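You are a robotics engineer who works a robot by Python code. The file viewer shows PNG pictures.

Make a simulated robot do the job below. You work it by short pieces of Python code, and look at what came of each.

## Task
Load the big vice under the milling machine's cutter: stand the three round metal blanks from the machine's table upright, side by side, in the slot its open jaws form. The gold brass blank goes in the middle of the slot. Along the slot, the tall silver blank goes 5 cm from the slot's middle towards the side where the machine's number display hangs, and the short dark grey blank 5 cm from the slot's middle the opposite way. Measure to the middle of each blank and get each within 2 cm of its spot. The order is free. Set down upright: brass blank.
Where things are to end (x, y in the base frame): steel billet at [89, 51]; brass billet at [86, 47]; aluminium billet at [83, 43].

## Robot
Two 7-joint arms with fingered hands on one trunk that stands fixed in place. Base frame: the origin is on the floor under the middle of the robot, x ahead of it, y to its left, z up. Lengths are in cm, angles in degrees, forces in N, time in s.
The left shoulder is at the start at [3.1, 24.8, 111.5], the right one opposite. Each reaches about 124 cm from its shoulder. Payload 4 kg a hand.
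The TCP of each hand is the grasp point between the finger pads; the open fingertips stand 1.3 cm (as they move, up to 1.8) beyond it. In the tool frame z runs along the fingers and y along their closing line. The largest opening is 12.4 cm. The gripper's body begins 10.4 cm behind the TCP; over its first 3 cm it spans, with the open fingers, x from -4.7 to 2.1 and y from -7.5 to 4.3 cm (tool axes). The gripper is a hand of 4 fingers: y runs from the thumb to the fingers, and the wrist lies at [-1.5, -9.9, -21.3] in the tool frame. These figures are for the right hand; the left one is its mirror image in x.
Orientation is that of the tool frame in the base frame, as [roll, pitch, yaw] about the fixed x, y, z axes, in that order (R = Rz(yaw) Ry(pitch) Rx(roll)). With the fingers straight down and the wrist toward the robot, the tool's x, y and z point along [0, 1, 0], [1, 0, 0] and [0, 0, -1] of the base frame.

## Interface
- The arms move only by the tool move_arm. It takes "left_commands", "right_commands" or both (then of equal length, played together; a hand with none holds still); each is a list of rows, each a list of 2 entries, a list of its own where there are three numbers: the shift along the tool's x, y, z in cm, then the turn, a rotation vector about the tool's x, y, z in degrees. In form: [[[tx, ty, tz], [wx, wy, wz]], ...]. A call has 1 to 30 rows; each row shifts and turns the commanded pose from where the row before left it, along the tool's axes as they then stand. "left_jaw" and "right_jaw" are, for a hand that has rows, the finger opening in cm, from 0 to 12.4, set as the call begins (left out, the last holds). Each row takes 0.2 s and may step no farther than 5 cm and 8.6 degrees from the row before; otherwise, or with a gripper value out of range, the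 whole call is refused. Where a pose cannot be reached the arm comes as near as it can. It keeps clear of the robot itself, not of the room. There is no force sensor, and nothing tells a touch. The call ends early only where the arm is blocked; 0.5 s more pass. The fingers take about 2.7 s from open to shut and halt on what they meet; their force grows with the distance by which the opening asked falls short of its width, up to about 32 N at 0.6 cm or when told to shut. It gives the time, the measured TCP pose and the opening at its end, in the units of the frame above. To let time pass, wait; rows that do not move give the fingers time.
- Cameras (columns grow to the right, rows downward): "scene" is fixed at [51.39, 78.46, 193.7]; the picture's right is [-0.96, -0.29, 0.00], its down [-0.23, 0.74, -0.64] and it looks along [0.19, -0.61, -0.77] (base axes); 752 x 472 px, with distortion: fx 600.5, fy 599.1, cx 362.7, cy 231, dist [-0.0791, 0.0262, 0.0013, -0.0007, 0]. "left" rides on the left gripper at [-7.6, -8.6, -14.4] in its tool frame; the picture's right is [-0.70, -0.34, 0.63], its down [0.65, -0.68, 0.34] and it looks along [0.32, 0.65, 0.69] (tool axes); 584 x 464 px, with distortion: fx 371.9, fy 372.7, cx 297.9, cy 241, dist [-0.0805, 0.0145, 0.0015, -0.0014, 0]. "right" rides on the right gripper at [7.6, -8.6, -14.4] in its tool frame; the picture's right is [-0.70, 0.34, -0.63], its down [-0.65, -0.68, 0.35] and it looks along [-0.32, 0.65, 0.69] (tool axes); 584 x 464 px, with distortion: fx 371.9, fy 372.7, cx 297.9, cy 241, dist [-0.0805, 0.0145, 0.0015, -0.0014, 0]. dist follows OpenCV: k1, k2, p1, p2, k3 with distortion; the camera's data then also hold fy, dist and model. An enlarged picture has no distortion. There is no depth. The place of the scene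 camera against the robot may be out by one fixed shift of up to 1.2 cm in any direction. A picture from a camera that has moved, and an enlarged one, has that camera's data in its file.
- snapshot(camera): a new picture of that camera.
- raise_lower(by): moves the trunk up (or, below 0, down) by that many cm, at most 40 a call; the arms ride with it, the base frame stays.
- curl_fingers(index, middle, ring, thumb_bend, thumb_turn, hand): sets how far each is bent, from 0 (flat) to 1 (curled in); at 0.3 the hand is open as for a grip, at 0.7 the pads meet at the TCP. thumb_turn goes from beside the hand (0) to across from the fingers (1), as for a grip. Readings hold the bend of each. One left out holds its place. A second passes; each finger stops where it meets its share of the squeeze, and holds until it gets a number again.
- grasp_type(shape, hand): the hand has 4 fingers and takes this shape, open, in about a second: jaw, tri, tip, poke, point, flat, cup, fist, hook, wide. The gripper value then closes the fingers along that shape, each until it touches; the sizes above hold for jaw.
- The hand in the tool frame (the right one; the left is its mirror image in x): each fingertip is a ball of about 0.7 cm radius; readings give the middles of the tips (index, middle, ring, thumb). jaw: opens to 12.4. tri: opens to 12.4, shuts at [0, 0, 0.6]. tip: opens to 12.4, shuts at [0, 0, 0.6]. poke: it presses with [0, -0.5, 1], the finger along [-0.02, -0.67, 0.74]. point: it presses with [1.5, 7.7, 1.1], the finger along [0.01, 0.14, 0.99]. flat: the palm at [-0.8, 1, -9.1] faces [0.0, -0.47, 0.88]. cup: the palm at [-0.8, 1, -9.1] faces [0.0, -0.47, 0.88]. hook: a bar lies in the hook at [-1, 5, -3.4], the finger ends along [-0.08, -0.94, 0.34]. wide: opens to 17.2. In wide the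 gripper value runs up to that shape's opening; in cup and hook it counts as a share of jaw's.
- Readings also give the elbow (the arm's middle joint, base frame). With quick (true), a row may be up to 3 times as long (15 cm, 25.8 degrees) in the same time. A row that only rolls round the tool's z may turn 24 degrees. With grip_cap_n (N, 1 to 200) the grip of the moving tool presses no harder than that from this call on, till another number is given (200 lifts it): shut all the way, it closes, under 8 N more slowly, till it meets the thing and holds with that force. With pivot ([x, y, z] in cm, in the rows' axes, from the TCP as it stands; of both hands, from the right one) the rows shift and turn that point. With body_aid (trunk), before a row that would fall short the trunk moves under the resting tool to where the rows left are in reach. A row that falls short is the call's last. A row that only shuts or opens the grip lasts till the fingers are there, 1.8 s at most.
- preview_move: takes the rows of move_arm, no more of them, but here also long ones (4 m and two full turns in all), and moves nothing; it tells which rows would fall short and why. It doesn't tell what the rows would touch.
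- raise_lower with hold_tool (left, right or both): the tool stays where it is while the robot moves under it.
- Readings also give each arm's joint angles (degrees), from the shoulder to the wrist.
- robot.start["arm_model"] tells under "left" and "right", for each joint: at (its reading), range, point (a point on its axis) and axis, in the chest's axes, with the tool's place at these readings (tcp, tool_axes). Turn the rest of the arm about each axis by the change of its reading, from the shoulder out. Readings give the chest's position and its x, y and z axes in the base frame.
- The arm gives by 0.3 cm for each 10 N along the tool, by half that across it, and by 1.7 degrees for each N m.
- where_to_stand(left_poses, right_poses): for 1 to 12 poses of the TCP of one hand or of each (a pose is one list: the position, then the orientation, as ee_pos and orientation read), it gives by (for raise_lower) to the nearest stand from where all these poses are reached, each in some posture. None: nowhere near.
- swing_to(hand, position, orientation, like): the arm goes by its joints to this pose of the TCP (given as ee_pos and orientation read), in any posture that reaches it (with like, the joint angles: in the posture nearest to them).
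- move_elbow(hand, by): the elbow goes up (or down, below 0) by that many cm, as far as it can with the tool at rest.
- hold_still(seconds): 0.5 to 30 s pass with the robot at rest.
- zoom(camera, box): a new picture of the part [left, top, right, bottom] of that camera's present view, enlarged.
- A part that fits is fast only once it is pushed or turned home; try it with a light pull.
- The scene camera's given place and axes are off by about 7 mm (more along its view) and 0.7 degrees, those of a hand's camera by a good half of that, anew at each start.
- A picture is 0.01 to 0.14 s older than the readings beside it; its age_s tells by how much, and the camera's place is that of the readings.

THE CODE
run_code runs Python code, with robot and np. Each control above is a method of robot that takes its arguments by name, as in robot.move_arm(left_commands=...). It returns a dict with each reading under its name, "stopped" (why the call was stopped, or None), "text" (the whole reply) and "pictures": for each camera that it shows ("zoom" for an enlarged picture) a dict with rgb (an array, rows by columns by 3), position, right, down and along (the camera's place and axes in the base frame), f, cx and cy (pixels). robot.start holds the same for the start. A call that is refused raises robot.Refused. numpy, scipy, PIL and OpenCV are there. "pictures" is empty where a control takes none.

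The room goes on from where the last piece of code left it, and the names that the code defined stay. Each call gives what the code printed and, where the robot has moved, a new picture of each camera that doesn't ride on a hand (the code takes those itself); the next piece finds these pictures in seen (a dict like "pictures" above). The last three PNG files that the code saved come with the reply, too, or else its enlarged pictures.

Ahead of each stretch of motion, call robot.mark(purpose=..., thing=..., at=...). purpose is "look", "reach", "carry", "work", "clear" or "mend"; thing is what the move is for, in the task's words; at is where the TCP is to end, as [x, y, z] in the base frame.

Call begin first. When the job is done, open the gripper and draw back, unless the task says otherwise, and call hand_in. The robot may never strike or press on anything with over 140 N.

Request:
begin()

```text
The code runs in /workdir/runs/start0.
time_s: 0.0
left_ee_pos: [43.46, 46.16, 133.88]
left_orientation: [-180.0, 0.1, 90.0]
left_finger_gap: 12.35
left_shape: jaw
left_bend: [0.3, 0.3, 0.3, 0.3, 0.98]
left_fingertips: [[-0.78, 6.94, 0.58], [0.95, 6.9, 0.44], [2.62, 7.02, 0.01], [-0.06, -6.93, 0.18]]
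left_joint angles: [25.7, 112.5, 25.2, 117.9, 111.9, -85.7, 35.3]
left_elbow: [-1.15, 72.29, 132.23]
right_ee_pos: [53.48, 2.97, 141.64]
right_orientation: [-179.9, 0.0, 89.8]
right_finger_gap: 12.36
right_shape: jaw
right_bend: [0.3, 0.3, 0.3, 0.3, 0.98]
right_fingertips: [[0.85, 6.93, 0.51], [-0.93, 6.89, 0.53], [-2.59, 7.0, 0.0], [0.01, -6.94, 0.08]]
right_joint angles: [130.6, 22.5, -67.7, 99.3, -88.5, 111.4, -103.3]
right_elbow: [42.97, -41.39, 141.17]
trunk travel left (down, up): [-27.5, 20.3]
chest position: [-0.68, 0.26, 111.69]
chest axes: [[0.9947, -0.0007, -0.1027], [0.0004, 1.0, -0.0029], [0.1027, 0.0029, 0.9947]]
at 0 s; pictures: scene
```

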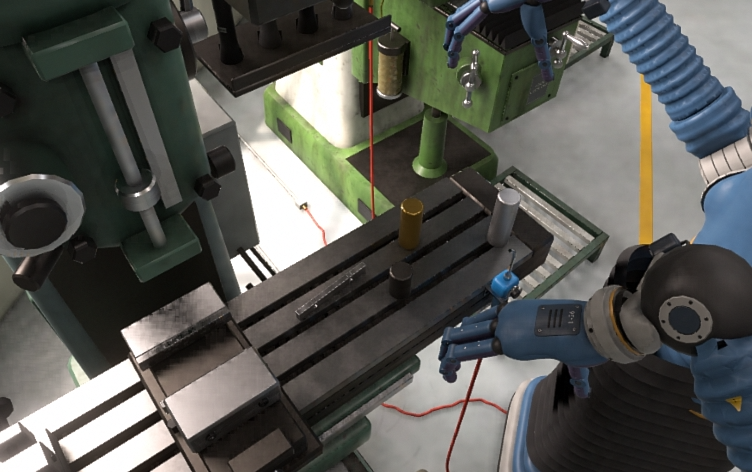

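```python
import cv2, json
from PIL import Image
print(robot.start.keys())
for k,v in robot.start.items():
    if k not in ('pictures','text'): print(k, v)
p=robot.start['pictures']['scene']
print({k:v for k,v in p.items() if k!='rgb'})
L=robot.snapshot(camera='left'); R=robot.snapshot(camera='right')
for n,s in (('left',L),('right',R)):
    q=s['pictures'][n]; print({k:v for k,v in q.items() if k!='rgb'})
    Image.fromarray(q['rgb']).save(n+'0.png')
Image.fromarray(p['rgb']).resize((1504,944),Image.LANCZOS).save('s0.png')
```

```text
dict_keys(['stopped', 'text', 'time_s', 'left_ee_pos', 'left_orientation', 'left_finger_gap', 'left_shape', 'left_bend', 'left_fingertips', 'left_joint angles', 'left_elbow', 'right_ee_pos', 'right_orientation', 'right_finger_gap', 'right_shape', 'right_bend', 'right_fingertips', 'right_joint angles', 'right_elbow', 'trunk travel left (down, up)', 'chest position', 'chest axes', 'pictures', 'arm_model'])
stopped None
time_s 0.0
left_ee_pos [43.46, 46.16, 133.88]
left_orientation [-180.0, 0.1, 90.0]
left_finger_gap 12.35
left_shape jaw
left_bend [0.3, 0.3, 0.3, 0.3, 0.98]
left_fingertips [[-0.78, 6.94, 0.58], [0.95, 6.9, 0.44], [2.62, 7.02, 0.01], [-0.06, -6.93, 0.18]]
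left_joint angles [25.7, 112.5, 25.2, 117.9, 111.9, -85.7, 35.3]
left_elbow [-1.15, 72.29, 132.23]
right_ee_pos [53.48, 2.97, 141.64]
right_orientation [-179.9, 0.0, 89.8]
right_finger_gap 12.36
right_shape jaw
right_bend [0.3, 0.3, 0.3, 0.3, 0.98]
right_fingertips [[0.85, 6.93, 0.51], [-0.93, 6.89, 0.53], [-2.59, 7.0, 0.0], [0.01, -6.94, 0.08]]
right_joint angles [130.6, 22.5, -67.7, 99.3, -88.5, 111.4, -103.3]
right_elbow [42.97, -41.39, 141.17]
trunk travel left (down, up) [-27.5, 20.3]
chest position [-0.68, 0.26, 111.69]
chest axes [[0.9947, -0.0007, -0.1027], [0.0004, 1.0, -0.0029], [0.1027, 0.0029, 0.9947]]
arm_model {'left': {'at': [25.67, 112.5, 25.2, 117.94, 111.95, -85.72, 35.29], 'range': [[-66.0, 170.0], [-23.0, 147.0], [-147.0, 147.0], [2.0, 144.0], [-164.0, 164.0], [-115.0, 115.0], [-172.0, 172.0]], 'point': [[3.63, 15.95, 0.22], [3.63, 24.48, 0.25], [1.02, 38.87, 5.66], [-2.71, 71.86, 21.03], [7.78, 65.68, 31.09], [28.87, 46.81, 47.35], [32.63, 46.83, 43.33]], 'axis': [[0.0003, -1.0, -0.0029], [0.9, -0.001, 0.4359], [0.1671, -0.9228, -0.3471], [0.7475, 0.3481, -0.5658], [-0.6463, 0.578, -0.4982], [-0.4219, -0.8146, -0.398], [-0.6823, -0.0038, 0.731]], 'slides': [False, False, False, False, False, False, False], 'tcp': [40.97, 45.41, 27.18], 'tool_axes': [[-0.0006, 1.0, 0.0046], [0.9945, 0.0001, 0.105], [0.105, 0.0046, -0.9945]]}, 'right': {'at': [130.6, 22.55, -67.67, 99.26, -88.52, 111.43, -103.29], 'range': [[-66.0, 170.0], [-23.0, 147.0], [-147.0, 147.0], [2.0, 144.0], [-164.0, 164.0], [-115.0, 115.0], [-172.0, 172.0]], 'point': [[3.64, -16.6, 0.13], [3.64, -25.13, 0.1], [14.55, -31.14, 9.5], [40.09, -42.04, 33.32], [41.2, -29.04, 42.22], [38.18, 0.45, 55.87], [41.93, 0.47, 51.85]], 'axis': [[0.0003, -1.0, -0.0029], [0.6532, 0.0024, -0.7572], [0.6994,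 -0.385, 0.6021], [-0.7144, -0.3528, 0.6043], [-0.0927, 0.9037, 0.4181], [-0.7117, 0.2335, -0.6625], [0.682, 0.0041, -0.7313]], 'slides': [False, False, False, False, False, False, False], 'tcp': [50.26, 2.06, 35.71], 'tool_axes': [[-0.0001, 1.0, 0.0055], [0.9945, -0.0005, 0.1046], [0.1046, 0.0055, -0.9945]]}}
{'position': array([ 51.39,  78.46, 193.7 ]), 'right': array([-0.9556, -0.2946,  0.    ]), 'down': array([-0.2272,  0.737 , -0.6366]), 'along': array([ 0.1875, -0.6084, -0.7712]), 'f': 600.5, 'cx': 362.7, 'cy': 231.0, 'fy': 599.1, 'dist': array([-0.0791,  0.0262,  0.0013, -0.0007,  0.    ]), 'model': 'radial', 'age_s': 0.042}
{'position': array([ 34.88,  38.65, 148.42]), 'right': array([-0.3385, -0.6971, -0.6321]), 'down': array([-0.6822,  0.6445, -0.3455]), 'along': array([ 0.6482,  0.3142, -0.6936]), 'f': 371.9, 'cx': 297.9, 'cy': 241.0, 'fy': 372.7, 'dist': array([-0.0805,  0.0145,  0.0015, -0.0014,  0.    ]), 'model': 'radial', 'age_s': 0.041}
{'position': array([ 44.91,  10.58, 155.96]), 'right': array([ 0.3374, -0.6966,  0.6332]), 'down': array([-0.6827, -0.6442, -0.345 ]), 'along': array([ 0.6482, -0.3159, -0.6928]), 'f': 371.9, 'cx': 297.9, 'cy': 241.0, 'fy': 372.7, 'dist': array([-0.0805,  0.0145,  0.0015, -0.0014,  0.    ]), 'model': 'radial', 'age_s': 0.013}
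at 0 s; pictures: left0.png, right0.png, s0.png
```

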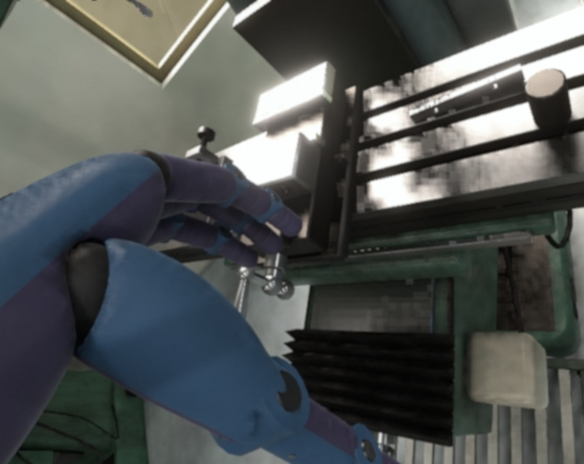

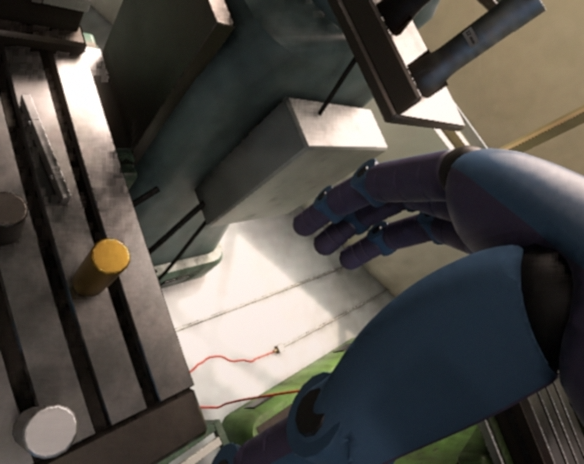

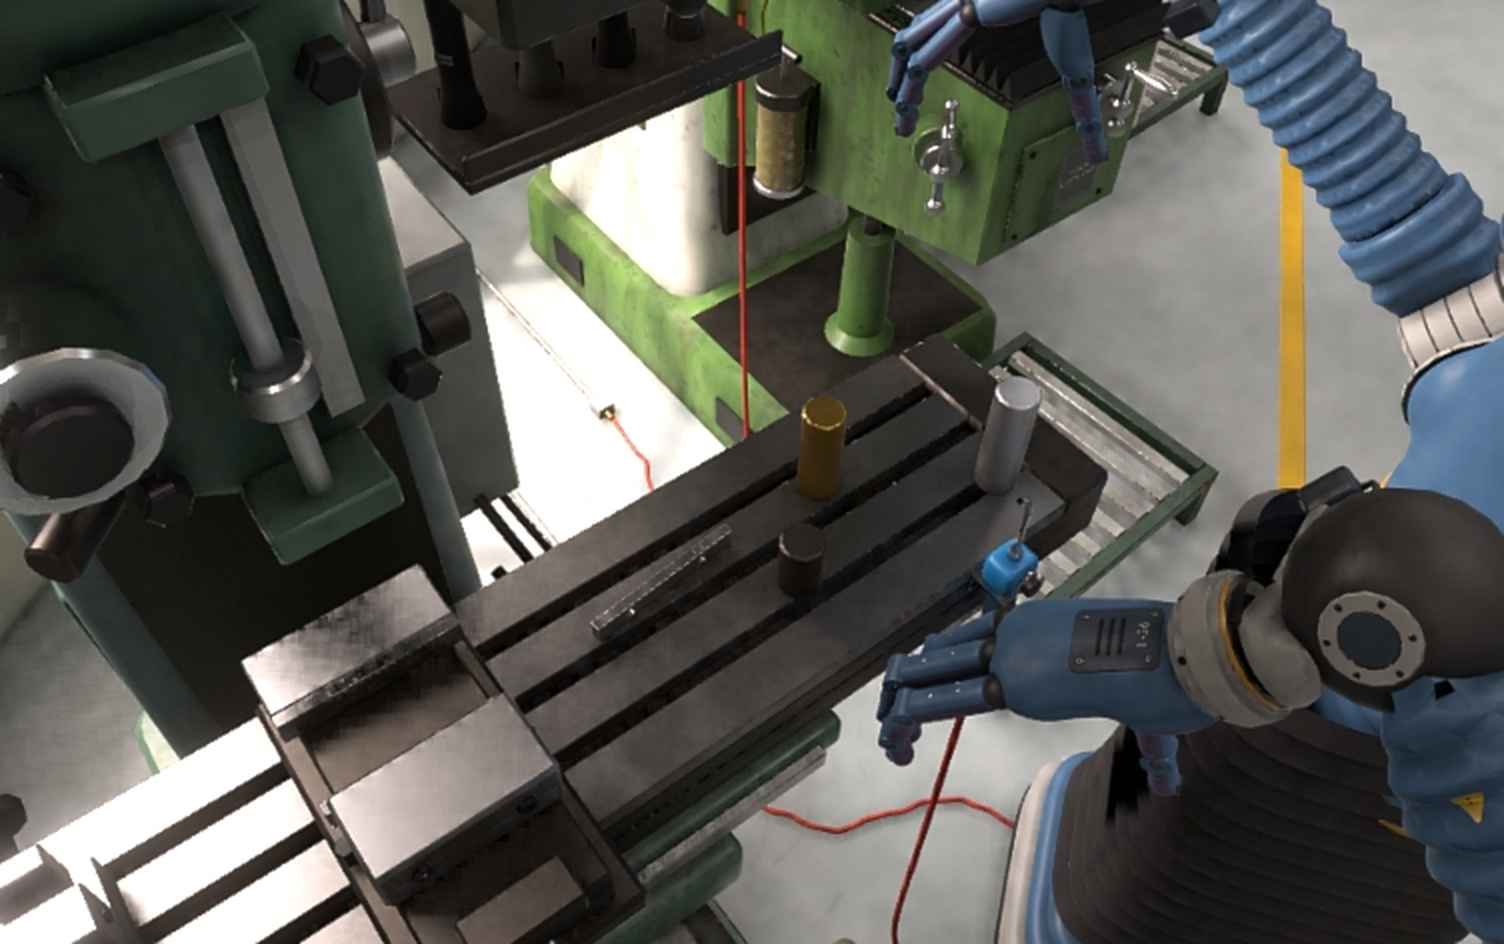

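```python
from scipy.spatial.transform import Rotation as Rot
S0=robot.start['pictures']['scene']; L0=L['pictures']['left']; R0=R['pictures']['right']
def ray(c,u,v):
    K=np.array([[c['f'],0,c['cx']],[0,c.get('fy',c['f']),c['cy']],[0,0,1.]])
    d=np.array(c.get('dist',np.zeros(5)),float) if c.get('dist') is not None else np.zeros(5)
    x,y=cv2.undistortPointsIter(np.array([[[u,v]]],float),K,d,None,None,(3,50,1e-9))[0,0]
    r=x*np.array(c['right'])+y*np.array(c['down'])+np.array(c['along'])
    return np.array(c['position'],float), r/np.linalg.norm(r)
def proj(c,P):
    P=np.atleast_2d(np.array(P,float))-c['position']
    Q=np.stack([P@c['right'],P@c['down'],P@c['along']],1)
    K=np.array([[c['f'],0,c['cx']],[0,c.get('fy',c['f']),c['cy']],[0,0,1.]])
    d=np.array(c.get('dist',np.zeros(5)),float) if c.get('dist') is not None else np.zeros(5)
    return cv2.projectPoints(Q,np.zeros(3),np.zeros(3),K,d)[0][:,0]
def tri(*obs):
    A=np.zeros((3,3));b=np.zeros(3);rs=[]
    for c,u,v in obs:
        o,r=ray(c,u,v);M=np.eye(3)-np.outer(r,r);A+=M;b+=M@o;rs.append((o,M))
    P=np.linalg.solve(A,b)
    return P.round(2),[round(float(np.linalg.norm(M@(P-o))),2) for o,M in rs]
def onz(c,u,v,z):
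    o,r=ray(c,u,v);return (o+r*(z-o[2])/r[2]).round(2)
def zoom(cam,box,name):
    z=robot.zoom(camera=cam,box=box)['pictures']['zoom']
    Image.fromarray(z['rgb']).save(name+'.png');print(name,z['rgb'].shape,z['f'],z['cx'],z['cy']);return z
Zb=zoom('scene',[370,170,550,320],'zb')
Zv=zoom('scene',[100,270,340,472],'zv')
Zr=zoom('right',[0,170,200,464],'zr')
```

```text
zb (472, 752, 3) 1866.8 70.6 191.9
zv (472, 752, 3) 1361.3 706.6 -88.8
zr (462, 584, 3) 548.4 490.7 110.6
at 0 s; pictures: zb.png, zv.png, zr.png
```

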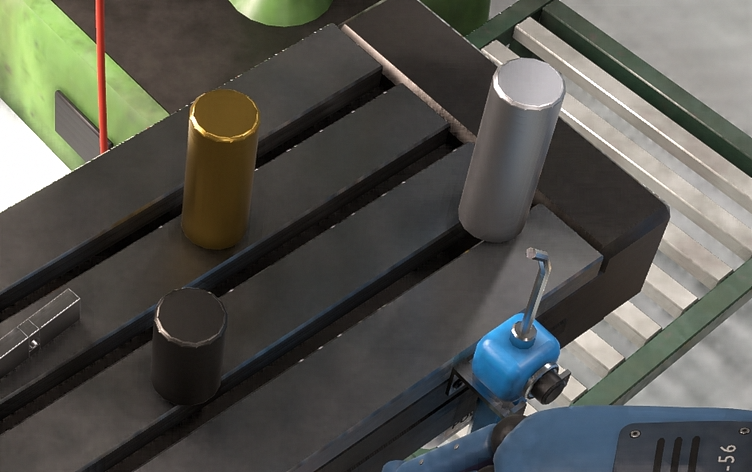

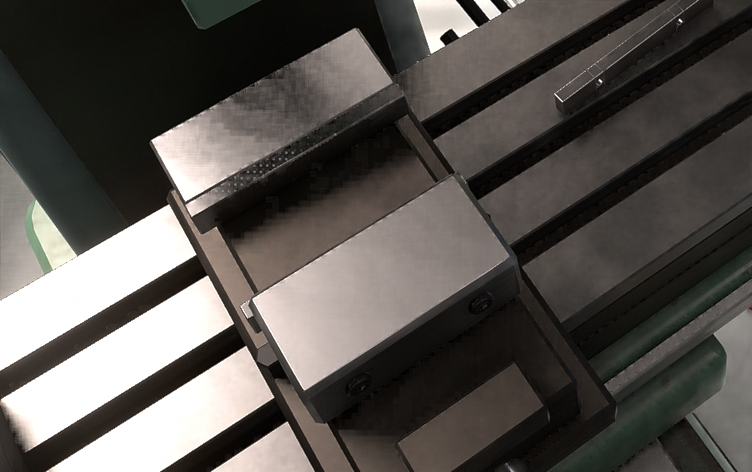

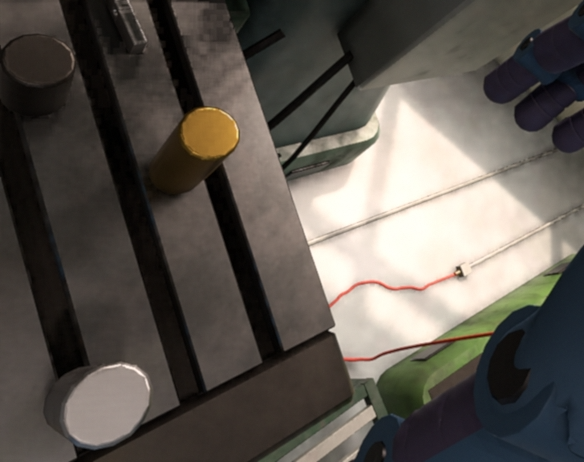

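```python
Zl=zoom('left',[190,40,400,260],'zl')
Zl2=zoom('left',[400,20,584,170],'zl2')
print('brass top',tri((Zb,224.5,114.5),(Zr,210,134)))
print('alu top',tri((Zb,529,83),(Zr,106.5,405)))
print('steel top',tri((Zb,190.5,316),(Zr,37.5,61),(L0,547,83)))
print('steel top',tri((Zb,190.5,316),(Zr,37.5,61)))
print('steel top',tri((L0,547,83),(Zr,37.5,61)))
print('table corner',tri((Zb,338,24),(Zr,333,327)))
```

```text
zl (462, 584, 3) 759.0 297.5 423.1
zl2 (462, 584, 3) 1025.4 -277.9 659.6
brass top (array([ 62.67,  10.83, 117.13]), [0.92, 0.92])
alu top (array([ 47.07,   5.74, 119.81]), [0.92, 0.92])
steel top (array([ 61.25,  21.72, 112.94]), [1.23, 0.79, 0.55])
steel top (array([ 61.38,  21.84, 113.48]), [0.98, 0.98])
steel top (array([ 60.36,  21.99, 113.34]), [0.06, 0.06])
table corner (array([ 59.17,  -7.37, 107.73]), [0.82, 0.82])
at 0 s; pictures: zl.png, zl2.png
```

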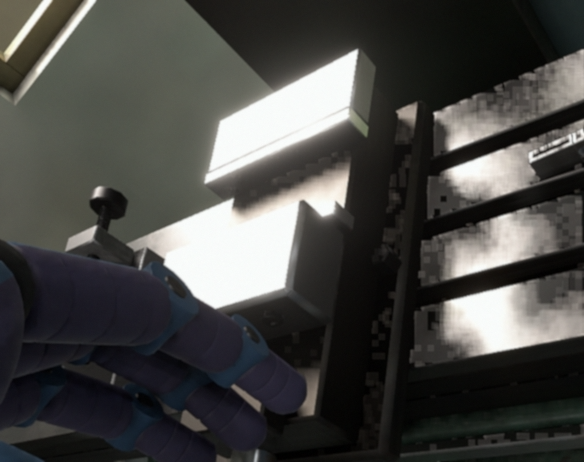

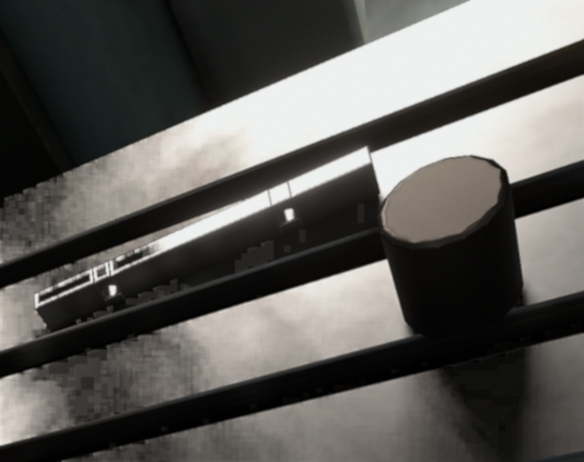

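```python
def RM(o): return Rot.from_euler('xyz',o,degrees=True).as_matrix()
def tips(st,h):
    return np.array(st[h+'_ee_pos'])+np.array(st[h+'_fingertips'])@RM(st[h+'_orientation']).T
st=robot.start
def draw(c,Ps,name,r=None,col=(255,0,0)):
    im=c['rgb'].copy()
    for P in Ps:
        u,v=proj(c,P)[0]
        rad=3 if r is None else c['f']*r/((np.array(P)-c['position'])@c['along'])
        cv2.circle(im,(int(round(u*16)),int(round(v*16))),int(rad*16),col,1,cv2.LINE_AA,4)
    Image.fromarray(im).save(name+'.png')
Zf1=zoom('scene',[420,310,610,420],'zf1'); Zf2=zoom('scene',[425,0,575,95],'zf2')
draw(Zf1,tips(st,'left'),'zf1',0.7); draw(Zf2,tips(st,'right'),'zf2',0.7)
print(proj(Zf1,tips(st,'left')),proj(Zf2,tips(st,'right')))
a=L0['rgb'].copy(); b=R0['rgb'].copy()
draw(L0,tips(st,'left'),'tmpa',0.7);draw(R0,tips(st,'right'),'tmpb',0.7)
Image.fromarray(np.hstack([np.array(Image.open('tmpa.png')),np.array(Image.open('tmpb.png'))])).save('hands.png')
import os; os.remove('tmpa.png');os.remove('tmpb.png')
```

```text
zf1 (472, 752, 3) 2315.9 -221.6 -289.6
zf2 (472, 752, 3) 2835.6 -285.0 1118.9
[[150.63124397 208.04460817]
 [140.56299805 259.34129413]
 [126.0982879  304.40239097]
 [648.4547207  360.09629357]] [[147.5958287  355.45441025]
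 [160.44881884 323.6601118 ]
 [169.6835903  278.90773969]
 [609.08985704 409.18035592]]
at 0 s; pictures: zf1.png, zf2.png, hands.png
```

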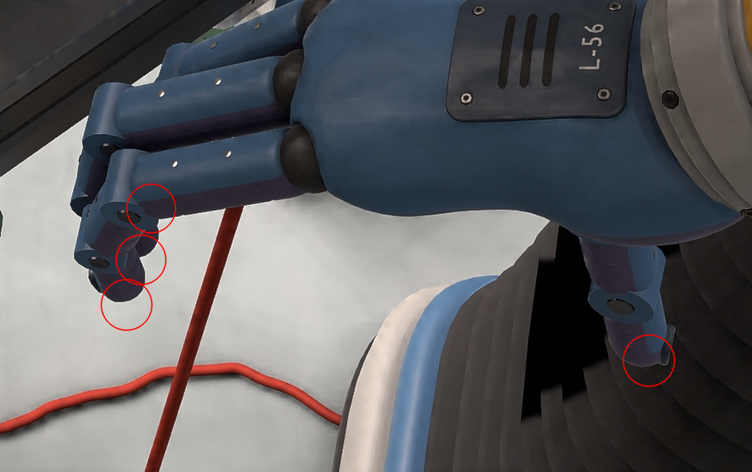

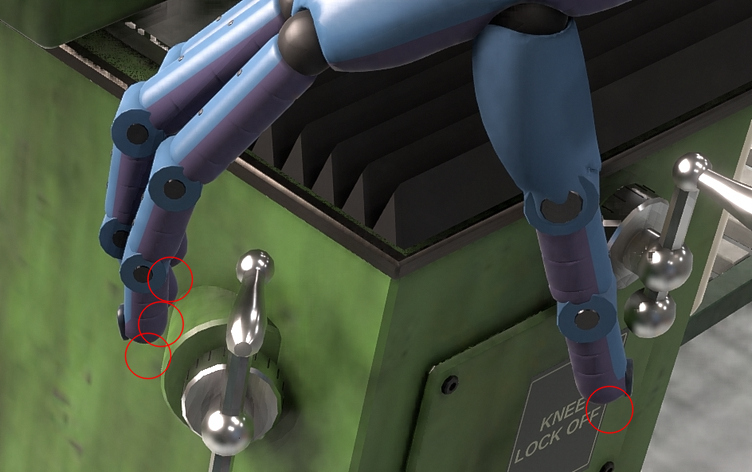

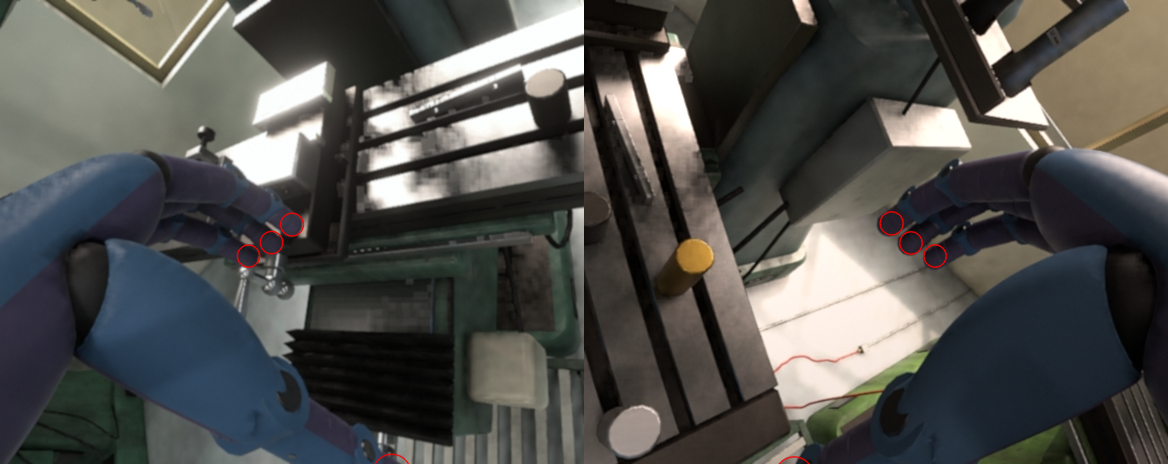

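```python
Zv1=zoom('scene',[112,275,242,385],'zv1')
Zl1=zoom('left',[240,50,360,190],'zl1')
Zlf=zoom('left',[220,190,320,280],'zlf');Zrf=zoom('right',[275,190,375,280],'zrf')
draw(Zlf,tips(st,'left'),'a',0.7);draw(Zrf,tips(st,'right'),'b',0.7)
print(proj(Zlf,tips(st,'left')),proj(Zrf,tips(st,'right')))
Image.fromarray(np.hstack([np.array(Image.open('a.png')),np.array(Image.open('b.png'))])).save('hands.png')
Image.fromarray(Zv1['rgb']).resize((1504,944),Image.LANCZOS).save('zv1.png');Image.fromarray(Zl1['rgb']).resize((1168,924),Image.LANCZOS).save('zl1.png')
```

```text
zv1 (472, 752, 3) 2515.7 1163.3 -185.4
zl1 (462, 584, 3) 1188.0 284.3 625.0
zlf (462, 584, 3) 1904.2 435.7 262.1
zrf (462, 584, 3) 1904.2 151.9 262.1
[[ 403.11204783  175.76443503]
 [ 298.1846305   267.68315641]
 [ 179.88363189  336.59610264]
 [ 932.40820604 1487.0311176 ]] [[ 199.19858779  169.54830261]
 [ 298.29997979  269.76765307]
 [ 422.01063168  336.45944199]
 [-314.04110683 1501.23474905]]
at 0 s; pictures: hands.png, zv1.png, zl1.png
```

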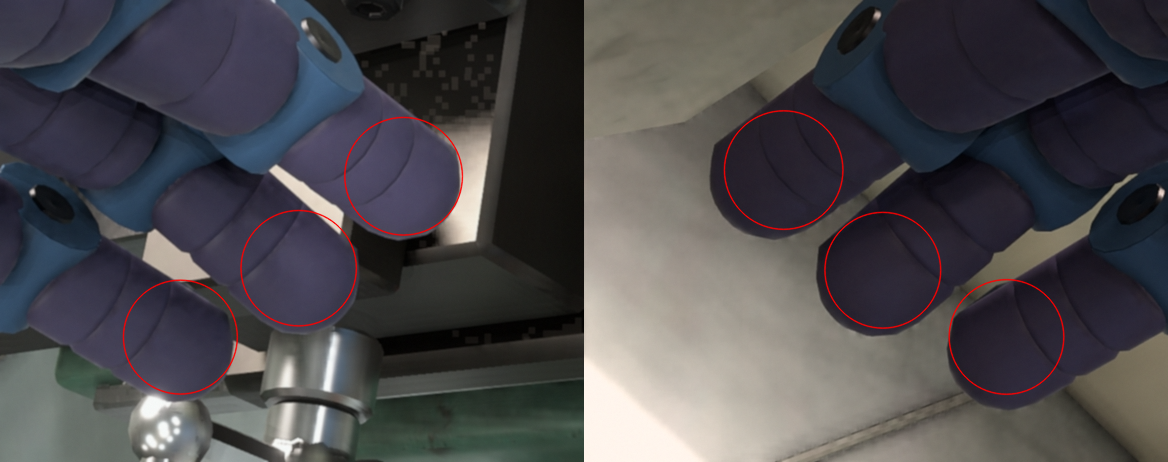

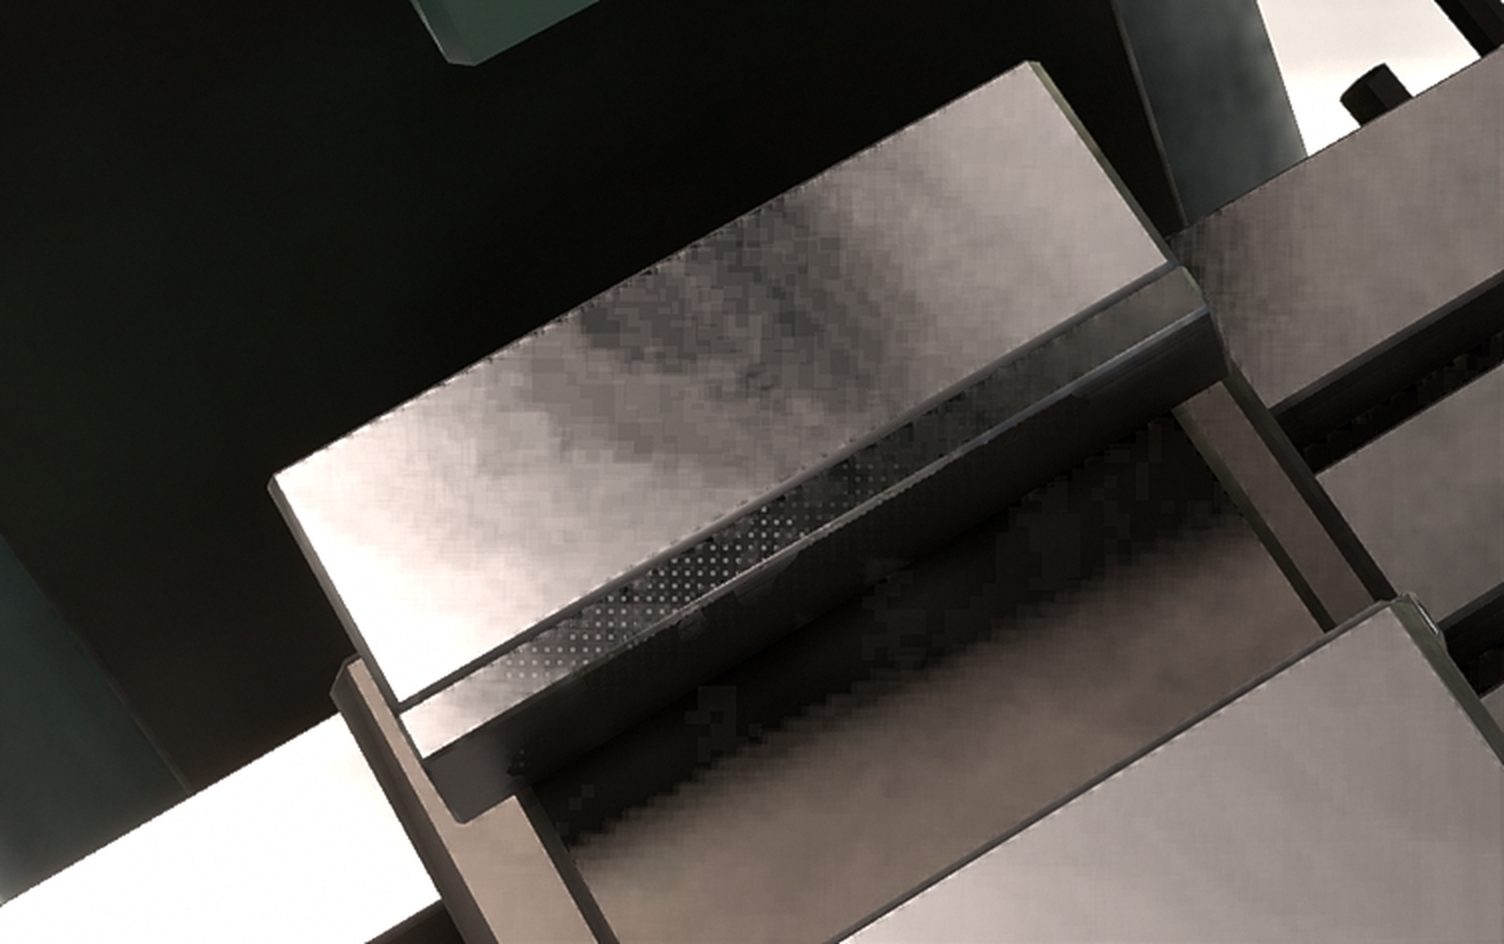

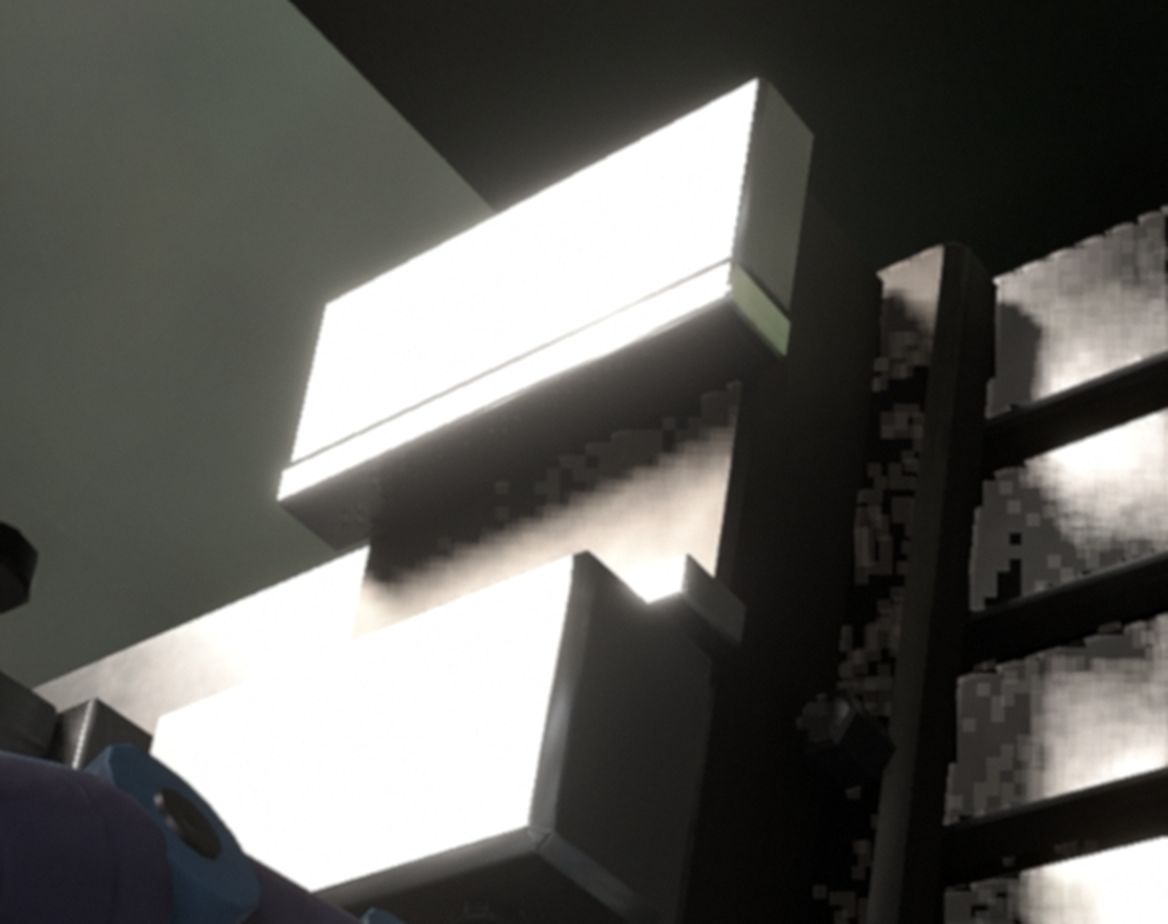

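```python
from scipy.optimize import least_squares
def corr(c,x):
    # x: translation(3) & rotation(3, deg) in camera axes
    A=np.stack([c['right'],c['down'],c['along']],1)
    B=A@Rot.from_rotvec(np.radians(x[3:6])).as_matrix()
    d=dict(c);d['position']=np.array(c['position'])+A@x[:3];d['right'],d['down'],d['along']=B.T
    return d
tl=tips(st,'left');tr=tips(st,'right')
known=[('s',Zf1,tl[2],121,279),('s',Zf1,tl[3],638,343),('s',Zf2,tr[0],145,320),('s',Zf2,tr[3],601,381),
 ('l',Zlf,tl[0],399,179),('l',Zlf,tl[1],296,273),('l',Zlf,tl[2],175,340),
 ('r',Zrf,tr[0],187,178),('r',Zrf,tr[1],293,275),('r',Zrf,tr[2],423,347)]
pts={'brass':[('s',Zb,224.5,114.5),('r',Zr,210,134)],
'alu':[('s',Zb,529,83),('r',Zr,106.5,405)],
'steel':[('s',Zb,190.5,316),('r',Zr,37.5,61),('l',Zl2,443.5,201)],
'tcorner':[('s',Zb,338,24),('r',Zr,333,327)],
'fj_fr':[('s',Zv1,1028/2,63/2),('l',Zl1,757/2,80/2)],
'fj_fl':[('s',Zv1,274/2,477/2),('l',Zl1,327/2,304/2)],
'fp_nl':[('s',Zv1,425/2,758/2),('l',Zl1,279/2,499/2)],
'fp_nr':[('s',Zv1,1205/2,308/2),('l',Zl1,729/2,293/2)],
'fj_nr':[('s',Zv1,1168/2,261/2),('l',Zl1,731/2,258/2)],
'fp_nrb':[('s',Zv1,1227/2,372/2),('l',Zl1,786/2,356/2)],
'mj_fr':[('s',Zv1,1390/2,606/2),('l',Zl1,573/2,556/2)],
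'mj_nr':[('s',Zv,511,257),('l',Zl1,529/2,824/2)],
'mj_fl':[('s',Zv,253,299),('l',Zl1,160/2,716/2)],
'par_r':[('s',Zb,80,298),('l',Zl2,369,152),('r',Zr,130,44)],
}
del pts['par_r']
names=list(pts)
def unpack(x): return {'s':x[:6],'l':x[6:12],'r':x[12:18]}, x[18:].reshape(-1,3)
def res(x):
    C,P=unpack(x);r=[]
    r+=list(C['s']/[.8,.8,1,.6,.6,.6]);r+=list(C['l']/[.25,.25,.35,.3,.3,.3]);r+=list(C['r']/[.25,.25,.35,.3,.3,.3])
    for k,c,Q,u,v in known: r+=list((proj(corr(c,C[k]),Q)[0]-[u,v])/4)
    for n,Q in zip(names,P):
        for k,c,u,v in pts[n]: r+=list((proj(corr(c,C[k]),Q)[0]-[u,v])/1.5)
    return np.array(r)
x0=np.r_[np.zeros(18),np.concatenate([tri(*[o[1:] for o in pts[n]])[0] for n in names])]
sol=least_squares(res,x0);C,P=unpack(sol.x)
np.set_printoptions(precision=2,suppress=True,linewidth=150)
print(C);print(sol.fun)
for n,Q in zip(names,P):print(n,Q)
cov=np.linalg.inv(sol.jac.T@sol.jac);print(np.sqrt(np.diag(cov))[18:].reshape(-1,3))
```

```text
{'s': array([-0.68,  0.3 ,  0.54, -0.45,  0.77, -0.46]), 'l': array([ 0.09, -0.07,  0.23, -0.01, -0.17, -0.4 ]), 'r': array([ 0.08, -0.14,  1.03, -0.11,  0.18,  0.21])}
[-0.85  0.38  0.54 -0.76  1.29 -0.76  0.35 -0.27  0.67 -0.05 -0.55 -1.32  0.31 -0.57  2.95 -0.36  0.61  0.71 -1.08  0.39  0.12 -1.12 -1.11  0.45
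  0.55 -0.03  0.6   0.23 -0.27 -0.26  0.03  0.16  0.31 -1.   -0.14  0.84 -0.24  0.12  0.05  0.05  0.07 -0.05  1.3   0.51  0.6  -0.83  0.52  0.58
  0.31  0.31 -0.33 -0.32 -0.97 -0.8  -1.21  0.95  0.01  0.18  0.02 -0.21 -0.01 -0.05 -0.01  0.07 -0.02 -0.08 -0.01  0.12 -0.09 -0.73 -0.07  0.87
  0.05  0.52  0.05 -0.61 -0.02 -0.15 -0.01  0.19  0.09  0.41  0.03 -0.52 -0.13 -0.4  -0.01  0.29  0.01  0.03  0.   -0.02]
brass [ 62.72  10.69 116.24]
alu [ 47.08   5.43 118.5 ]
steel [ 61.47  21.7  112.39]
tcorner [ 59.05  -7.44 106.88]
fj_fr [ 88.8   35.58 116.32]
fj_fl [ 97.2   47.28 116.44]
fp_nl [ 91.99  51.18 116.51]
fp_nr [ 83.57  39.28 116.26]
fj_nr [ 84.55  38.67 116.28]
fp_nrb [ 83.52  39.27 114.02]
mj_fr [ 77.16  44.96 118.92]
mj_nr [ 71.88  48.75 118.89]
mj_fl [ 84.76  55.56 119.05]
[[0.16 0.17 0.27]
 [0.13 0.17 0.29]
 [0.16 0.16 0.26]
 [0.21 0.37 0.54]
 [0.29 0.14 0.27]
 [0.38 0.14 0.3 ]
 [0.34 0.13 0.29]
 [0.26 0.12 0.25]
 [0.26 0.12 0.25]
 [0.26 0.12 0.26]
 [0.21 0.1  0.2 ]
 [0.2  0.1  0.19]
 [0.29 0.13 0.25]]
at 0 s; pictures: none, as the robot has not moved
```

```python
cs=lambda c:corr(c,C['s']);cl=lambda c:corr(c,C['l']);cr=lambda c:corr(c,C['r'])
Pn=dict(zip(names,P))
uu=(Pn['fp_nl']-Pn['fp_nr'])+(Pn['fj_fl']-Pn['fj_fr'])+(Pn['mj_fl']-Pn['mj_fr']);uu[2]=0;uu/=np.linalg.norm(uu);nn=np.array([uu[1],-uu[0],0]);ZZ=np.array([0,0,1.])
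print(uu,nn,np.degrees(np.arctan2(uu[1],uu[0])))
O=np.array([86,47,0.])
def M(Q): Q=np.array(Q)-O; return np.array([Q@uu,Q@nn,Q[2]]).round(2)
def W(u,n,z): return O+u*uu+n*nn+z*ZZ
for n in names: print(n,M(Pn[n]))
# movable plate
print('mov plate',M(tri((cs(Zv1),1412/2,592/2),(cl(Zl1),686/2,556/2))[0]), M(onz(cl(Zl1),686/2,556/2,116.3)),M(onz(cl(Zl1),684/2,591/2,116.3)),M(onz(cs(Zv),243,306,116.3)))
for z in (114,113.5,113):
  print('bed',z,M(onz(cs(Zv1),1175/2,412/2,z)),M(onz(cs(Zv1),1322/2,630/2,z)),M(onz(cs(Zv1),525/2,790/2,z)),M(onz(cs(Zv1),615/2,940/2,z)),M(onz(cl(Zl1),738/2,400/2,z)),M(onz(cl(Zl1),716/2,565/2,z)))
im=L0['rgb'].copy()
for z in range(114,160,4):
    q=proj(cl(L0),W(0,0,z))[0];s=proj(cs(S0),W(0,0,z))[0];r=proj(cr(R0),W(0,0,z))[0];print(z,q,s,r)
def cyl(im,c,x,y,z0,z1,r,col=(255,0,0),sc=1):
    a=np.linspace(0,2*np.pi,60)
    for z in (z0,z1):
        q=proj(c,np.stack([x+r*np.cos(a),y+r*np.sin(a),a*0+z],1))
        cv2.polylines(im,[np.round(((q+.5)*sc-.5)*16).astype(np.int32)],True,col,1,cv2.LINE_AA,4)
im=cv2.resize(Zb['rgb'],None,fx=2,fy=2,interpolation=cv2.INTER_CUBIC)
for n in ('brass','alu','steel'): cyl(im,cs(Zb),Pn[n][0],Pn[n][1],107.2,Pn[n][2],1.8,sc=2)
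Image.fromarray(im).save('fit.png')
Zh=zoom('scene',[0,0,376,300],'zh')
```

```text
[0.58 0.81 0.  ] [ 0.81 -0.58  0.  ] 54.47158254398319
brass [-43.08   2.15 116.24]
alu [-56.45  -7.52 118.5 ]
steel [-34.85  -5.26 112.39]
tcorner [-59.97   9.7  106.88]
fj_fr [ -7.67   8.91 116.32]
fj_fl [  6.73   8.95 116.44]
fp_nl [  6.88   2.44 116.51]
fp_nr [ -7.7    2.51 116.26]
fj_nr [ -7.62   3.66 116.28]
fp_nrb [ -7.73   2.47 114.02]
mj_fr [ -6.8   -6.01 118.92]
mj_nr [ -6.78 -12.51 118.89]
mj_fl [  6.25  -5.99 119.05]
mov plate [ -7.67  -4.66 116.4 ] [ -7.58  -4.59 116.3 ] [ -7.66  -5.54 116.3 ] [  6.9   -4.55 116.3 ]
bed 114 [ -6.59   2.31 114.  ] [ -6.48  -3.04 114.  ] [  5.81   2.45 114.  ] [  5.78  -0.96 114.  ] [ -6.43   1.8  114.  ] [ -6.45  -2.89 114.  ]
bed 113.5 [ -6.66   2.61 113.5 ] [ -6.56  -2.76 113.5 ] [  5.8    2.76 113.5 ] [  5.78  -0.67 113.5 ] [ -5.99   2.37 113.5 ] [ -6.02  -2.4  113.5 ]
bed 113 [ -6.74   2.92 113.  ] [ -6.64  -2.5  113.  ] [  5.8    3.07 113.  ] [  5.78  -0.38 113.  ] [ -5.55   2.93 113.  ] [ -5.57  -1.91 113.  ]
114 [290.63 131.75] [194.21 358.37] [ -5.69 -49.01]
118 [273.85 117.57] [188.34 345.16] [ -3.3  -78.53]
122 [255.46 102.09] [182.03 330.9 ] [  -0.71 -112.06]
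126 [235.24  85.17] [175.23 315.48] [   1.88 -150.8 ]
130 [212.98  66.63] [167.88 298.76] [   4.07 -196.75]
134 [188.4   46.29] [159.92 280.57] [   4.9  -253.68]
138 [161.2   23.94] [151.28 260.72] [   2.18 -329.58]
142 [131.03  -0.71] [141.86 238.99] [  -9.07 -443.31]
146 [ 97.43 -28.  ] [131.57 215.11] [ -40.96 -644.41]
150 [ 59.72 -58.51] [120.28 188.78] [ -124.89 -1079.89]
154 [ 16.63 -93.42] [107.86 159.61] [ -351.14 -2252.4 ]
158 [ -34.67 -135.52] [ 94.14 127.17] [-1019.52 -6233.14]
zh (472, 752, 3) 909.8 617.7 364.4
at 0 s; pictures: fit.png, zh.png
```

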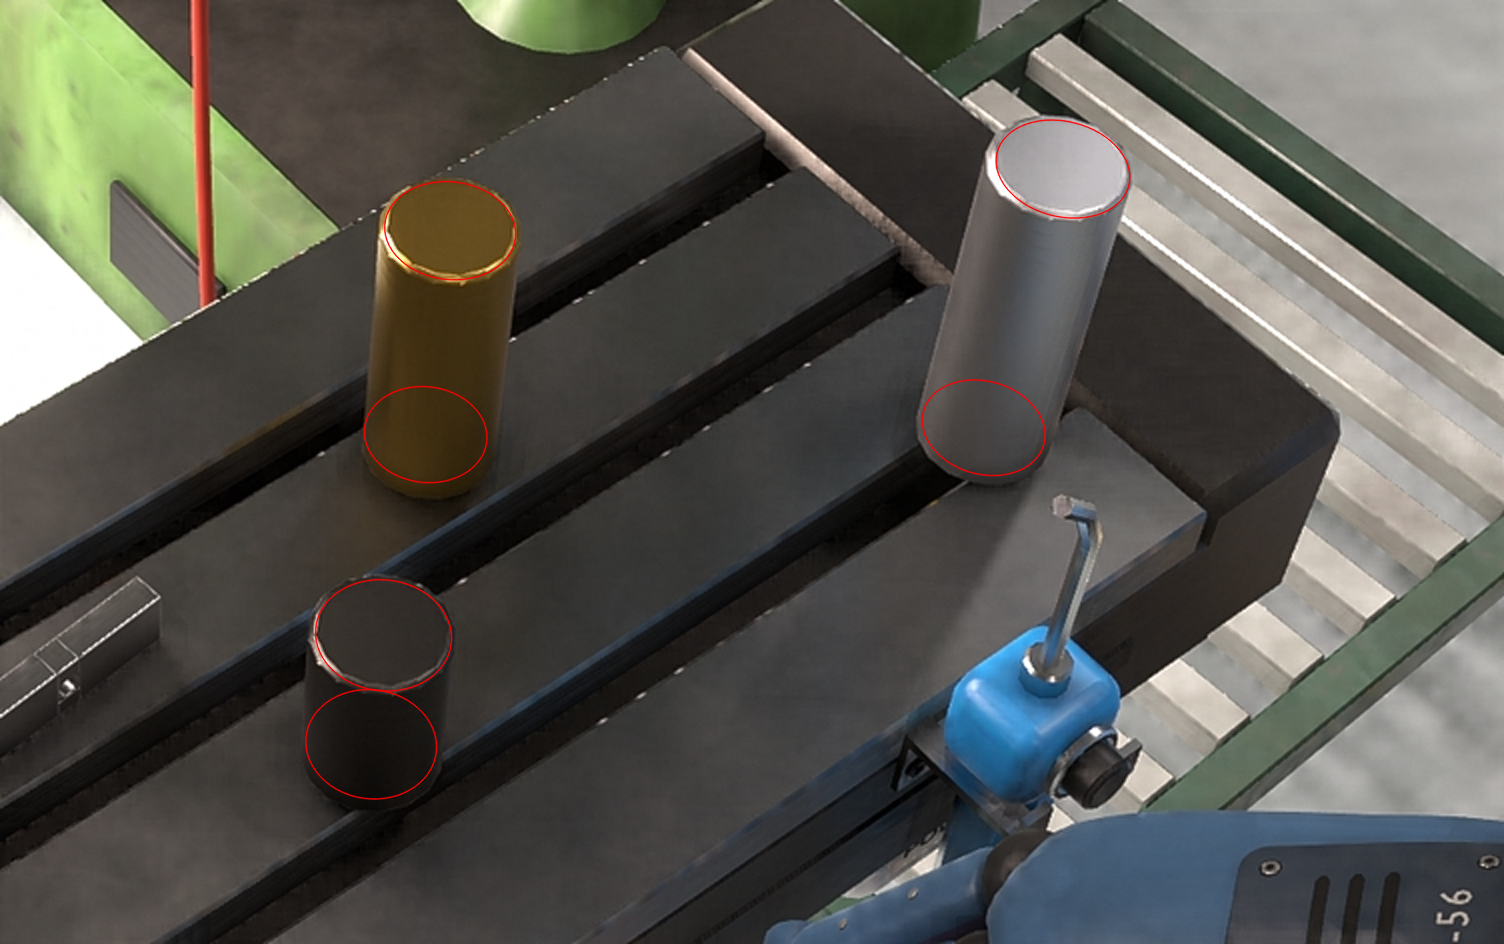

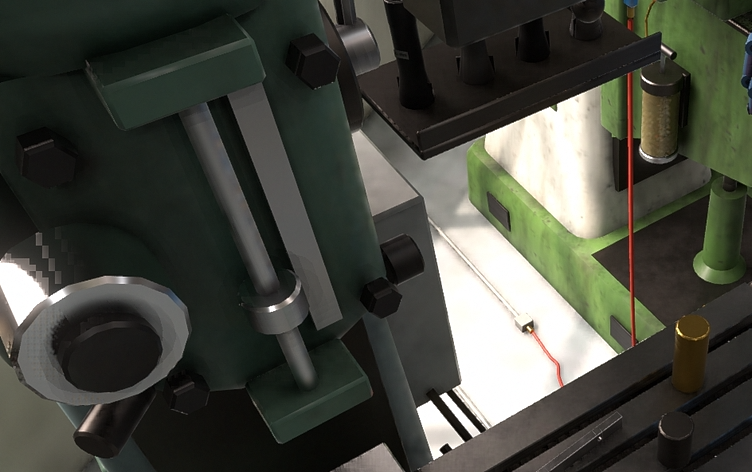

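```python
Zs=zoom('right',[300,0,584,170],'zs');Zs2=zoom('scene',[170,0,410,120],'zs2')
def ori(head,th):
    h=np.array([np.cos(np.radians(head)),np.sin(np.radians(head)),0]);y=np.array([h[1],-h[0],0]);t=np.radians(th)
    z=np.sin(t)*h-np.cos(t)*ZZ;x=np.cross(y,z);return np.stack([x,y,z],1)
def eul(Rm): return Rot.from_matrix(Rm).as_euler('xyz',degrees=True)
def pose(p,Rm): return [float(a) for a in np.r_[p,eul(Rm)]]
for th in (30,45,55,65,80):
    r=robot.where_to_stand(right_poses=[pose(W(4.6,-.5,118),ori(54.5,th)),pose(W(4.6,-.5,126),ori(54.5,th)),pose([61.5,21.7,111],ori(30,th)),pose([47,5.4,116],ori(50,th))])
    print(th,r['text'])
def rows_between(p0,R0_,p1,R1_):
    return [[[float(a) for a in R0_.T@(p1-p0)],[float(a) for a in Rot.from_matrix(R0_.T@R1_).as_rotvec(degrees=True)]]]
p0=np.array(st['right_ee_pos']);Rr0=RM(st['right_orientation'])
r=robot.preview_move(right_commands=rows_between(p0,Rr0,np.array([61.5,21.7,120]),ori(30,50))+rows_between(np.array([61.5,21.7,120]),ori(30,50),W(4.6,-.5,122),ori(54.5,50)))
print(r)
```

```text
zs (462, 584, 3) 701.5 -4.0 496.6
zs2 (472, 752, 3) 1847.0 604.1 771.0
30 by: None
45 by: None
55 by: None
65 by: None
80 by: None
{'stopped': None, 'text': 'right hand would fall short: row 2 (row 2: joint 2 at its end (1 is at the shoulder); short by 1.8 cm and 1.0 degrees; no clear posture reaches the last pose from here; it does with the tool turned by [25.0, -1.0, 16.0] degrees about the base axes; with body_aid the robot looks for a place from which the rows are in reach)\nright fingertips at the last pose, as now bent (base frame): [[94.2, 47.7, 122.5], [93.6, 46.8, 121.2], [92.8, 45.5, 120.2], [82.5, 55.0, 122.2]]', 'right hand would fall short': 'row 2 (row 2: joint 2 at its end (1 is at the shoulder); short by 1.8 cm and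 1.0 degrees; no clear posture reaches the last pose from here; it does with the tool turned by [25.0, -1.0, 16.0] degrees about the base axes; with body_aid the robot looks for a place from which the rows are in reach)', 'right fingertips at the last pose, as now bent (base frame)': [[94.2, 47.7, 122.5], [93.6, 46.8, 121.2], [92.8, 45.5, 120.2], [82.5, 55.0, 122.2]], 'pictures': {}}
at 0 s; pictures: scene, zs.png, zs2.png
```

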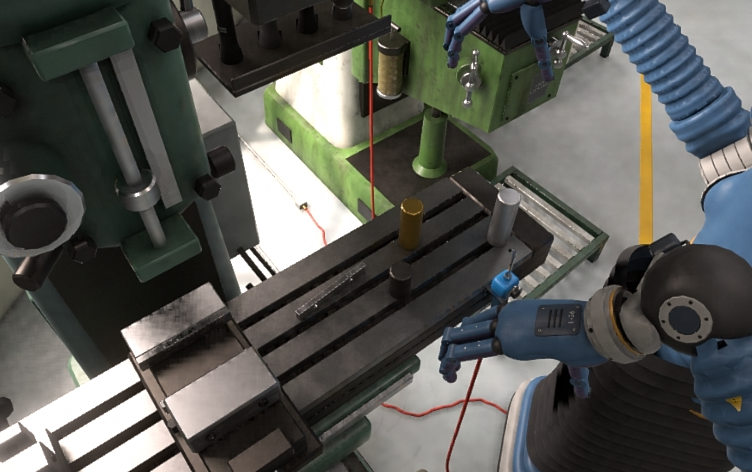

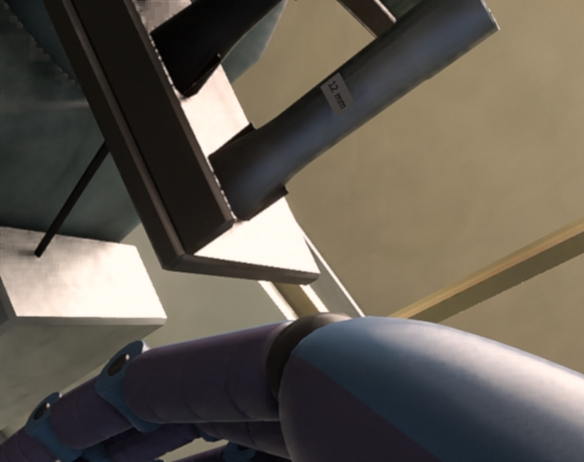

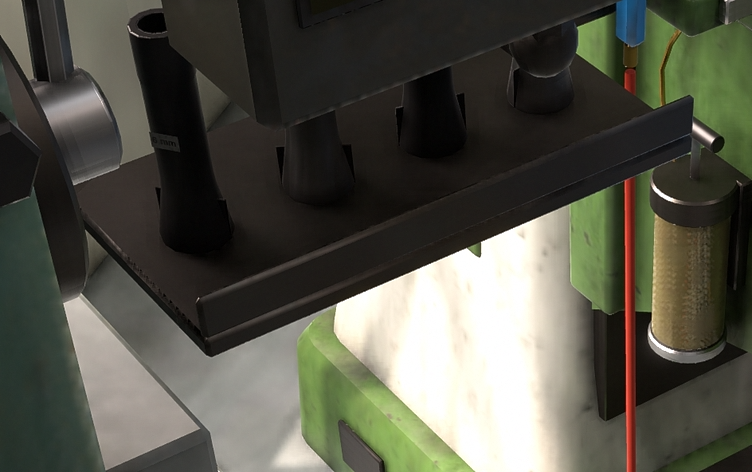

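```python
for nm,a,b in (('lip top',(692,97),(234,221)),('plate bottom',(690,158),(166,268)),('plate top',(692,138),(185,252))):
    q=tri((cs(Zs2),*a),(cr(Zs),*b));print(nm,q,M(q[0]))
zsh=tri((cs(Zs2),690,158),(cr(Zs),166,268))[0][2]
print('shelf corners',M(onz(cs(Zs2),211,355,zsh)),M(onz(cs(Zs2),80,222,zsh)),M(onz(cr(Zs),318,283,zsh)))
# blanks
for z in (106.4,106.7,107):
    print(z,'table front',M(onz(cs(Zb),600,258,z)),M(onz(cs(Zb),338,24,z)),M(onz(cs(S0),285,405,z)),M(onz(cl(L0),357,207,z)),M(onz(cl(L0),583,177,z)))
print(robot.start['text'])
```

```text
lip top (array([ 70.16,   3.15, 147.1 ]), [0.18, 0.18]) [-44.89  12.59 147.1 ]
plate bottom (array([ 70.09,   3.25, 144.18]), [0.3, 0.3]) [-44.85  12.48 144.18]
plate top (array([ 70.02,   3.32, 145.18]), [0.22, 0.22]) [-44.83  12.38 145.18]
shelf corners [-19.27  12.57 144.18] [-19.27  24.19 144.18] [-44.78  29.4  144.18]
106.4 table front [-59.73 -13.36 106.4 ] [-60.35   9.88 106.4 ] [ -7.92 -10.78 106.4 ] [ -8.84 -11.78 106.4 ] [-36.62 -13.68 106.4 ]
106.7 table front [-59.5  -13.47 106.7 ] [-60.12   9.69 106.7 ] [ -7.87 -10.9  106.7 ] [ -9.04 -11.95 106.7 ] [-36.62 -13.84 106.7 ]
107 table front [-59.28 -13.58 107.  ] [-59.89   9.49 107.  ] [ -7.82 -11.02 107.  ] [ -9.24 -12.13 107.  ] [-36.61 -14.   107.  ]
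time_s: 0.0
left_ee_pos: [43.46, 46.16, 133.88]
left_orientation: [-180.0, 0.1, 90.0]
left_finger_gap: 12.35
left_shape: jaw
left_bend: [0.3, 0.3, 0.3, 0.3, 0.98]
left_fingertips: [[-0.78, 6.94, 0.58], [0.95, 6.9, 0.44], [2.62, 7.02, 0.01], [-0.06, -6.93, 0.18]]
left_joint angles: [25.7, 112.5, 25.2, 117.9, 111.9, -85.7, 35.3]
left_elbow: [-1.15, 72.29, 132.23]
right_ee_pos: [53.48, 2.97, 141.64]
right_orientation: [-179.9, 0.0, 89.8]
right_finger_gap: 12.36
right_shape: jaw
right_bend: [0.3, 0.3, 0.3, 0.3, 0.98]
right_fingertips: [[0.85, 6.93, 0.51], [-0.93, 6.89, 0.53], [-2.59, 7.0, 0.0], [0.01, -6.94, 0.08]]
right_joint angles: [130.6, 22.5, -67.7, 99.3, -88.5, 111.4, -103.3]
right_elbow: [42.97, -41.39, 141.17]
trunk travel left (down, up): [-27.5, 20.3]
chest position: [-0.68, 0.26, 111.69]
chest axes: [[0.9947, -0.0007, -0.1027], [0.0004, 1.0, -0.0029], [0.1027, 0.0029, 0.9947]]
at 0 s; pictures: none, as the robot has not moved
```

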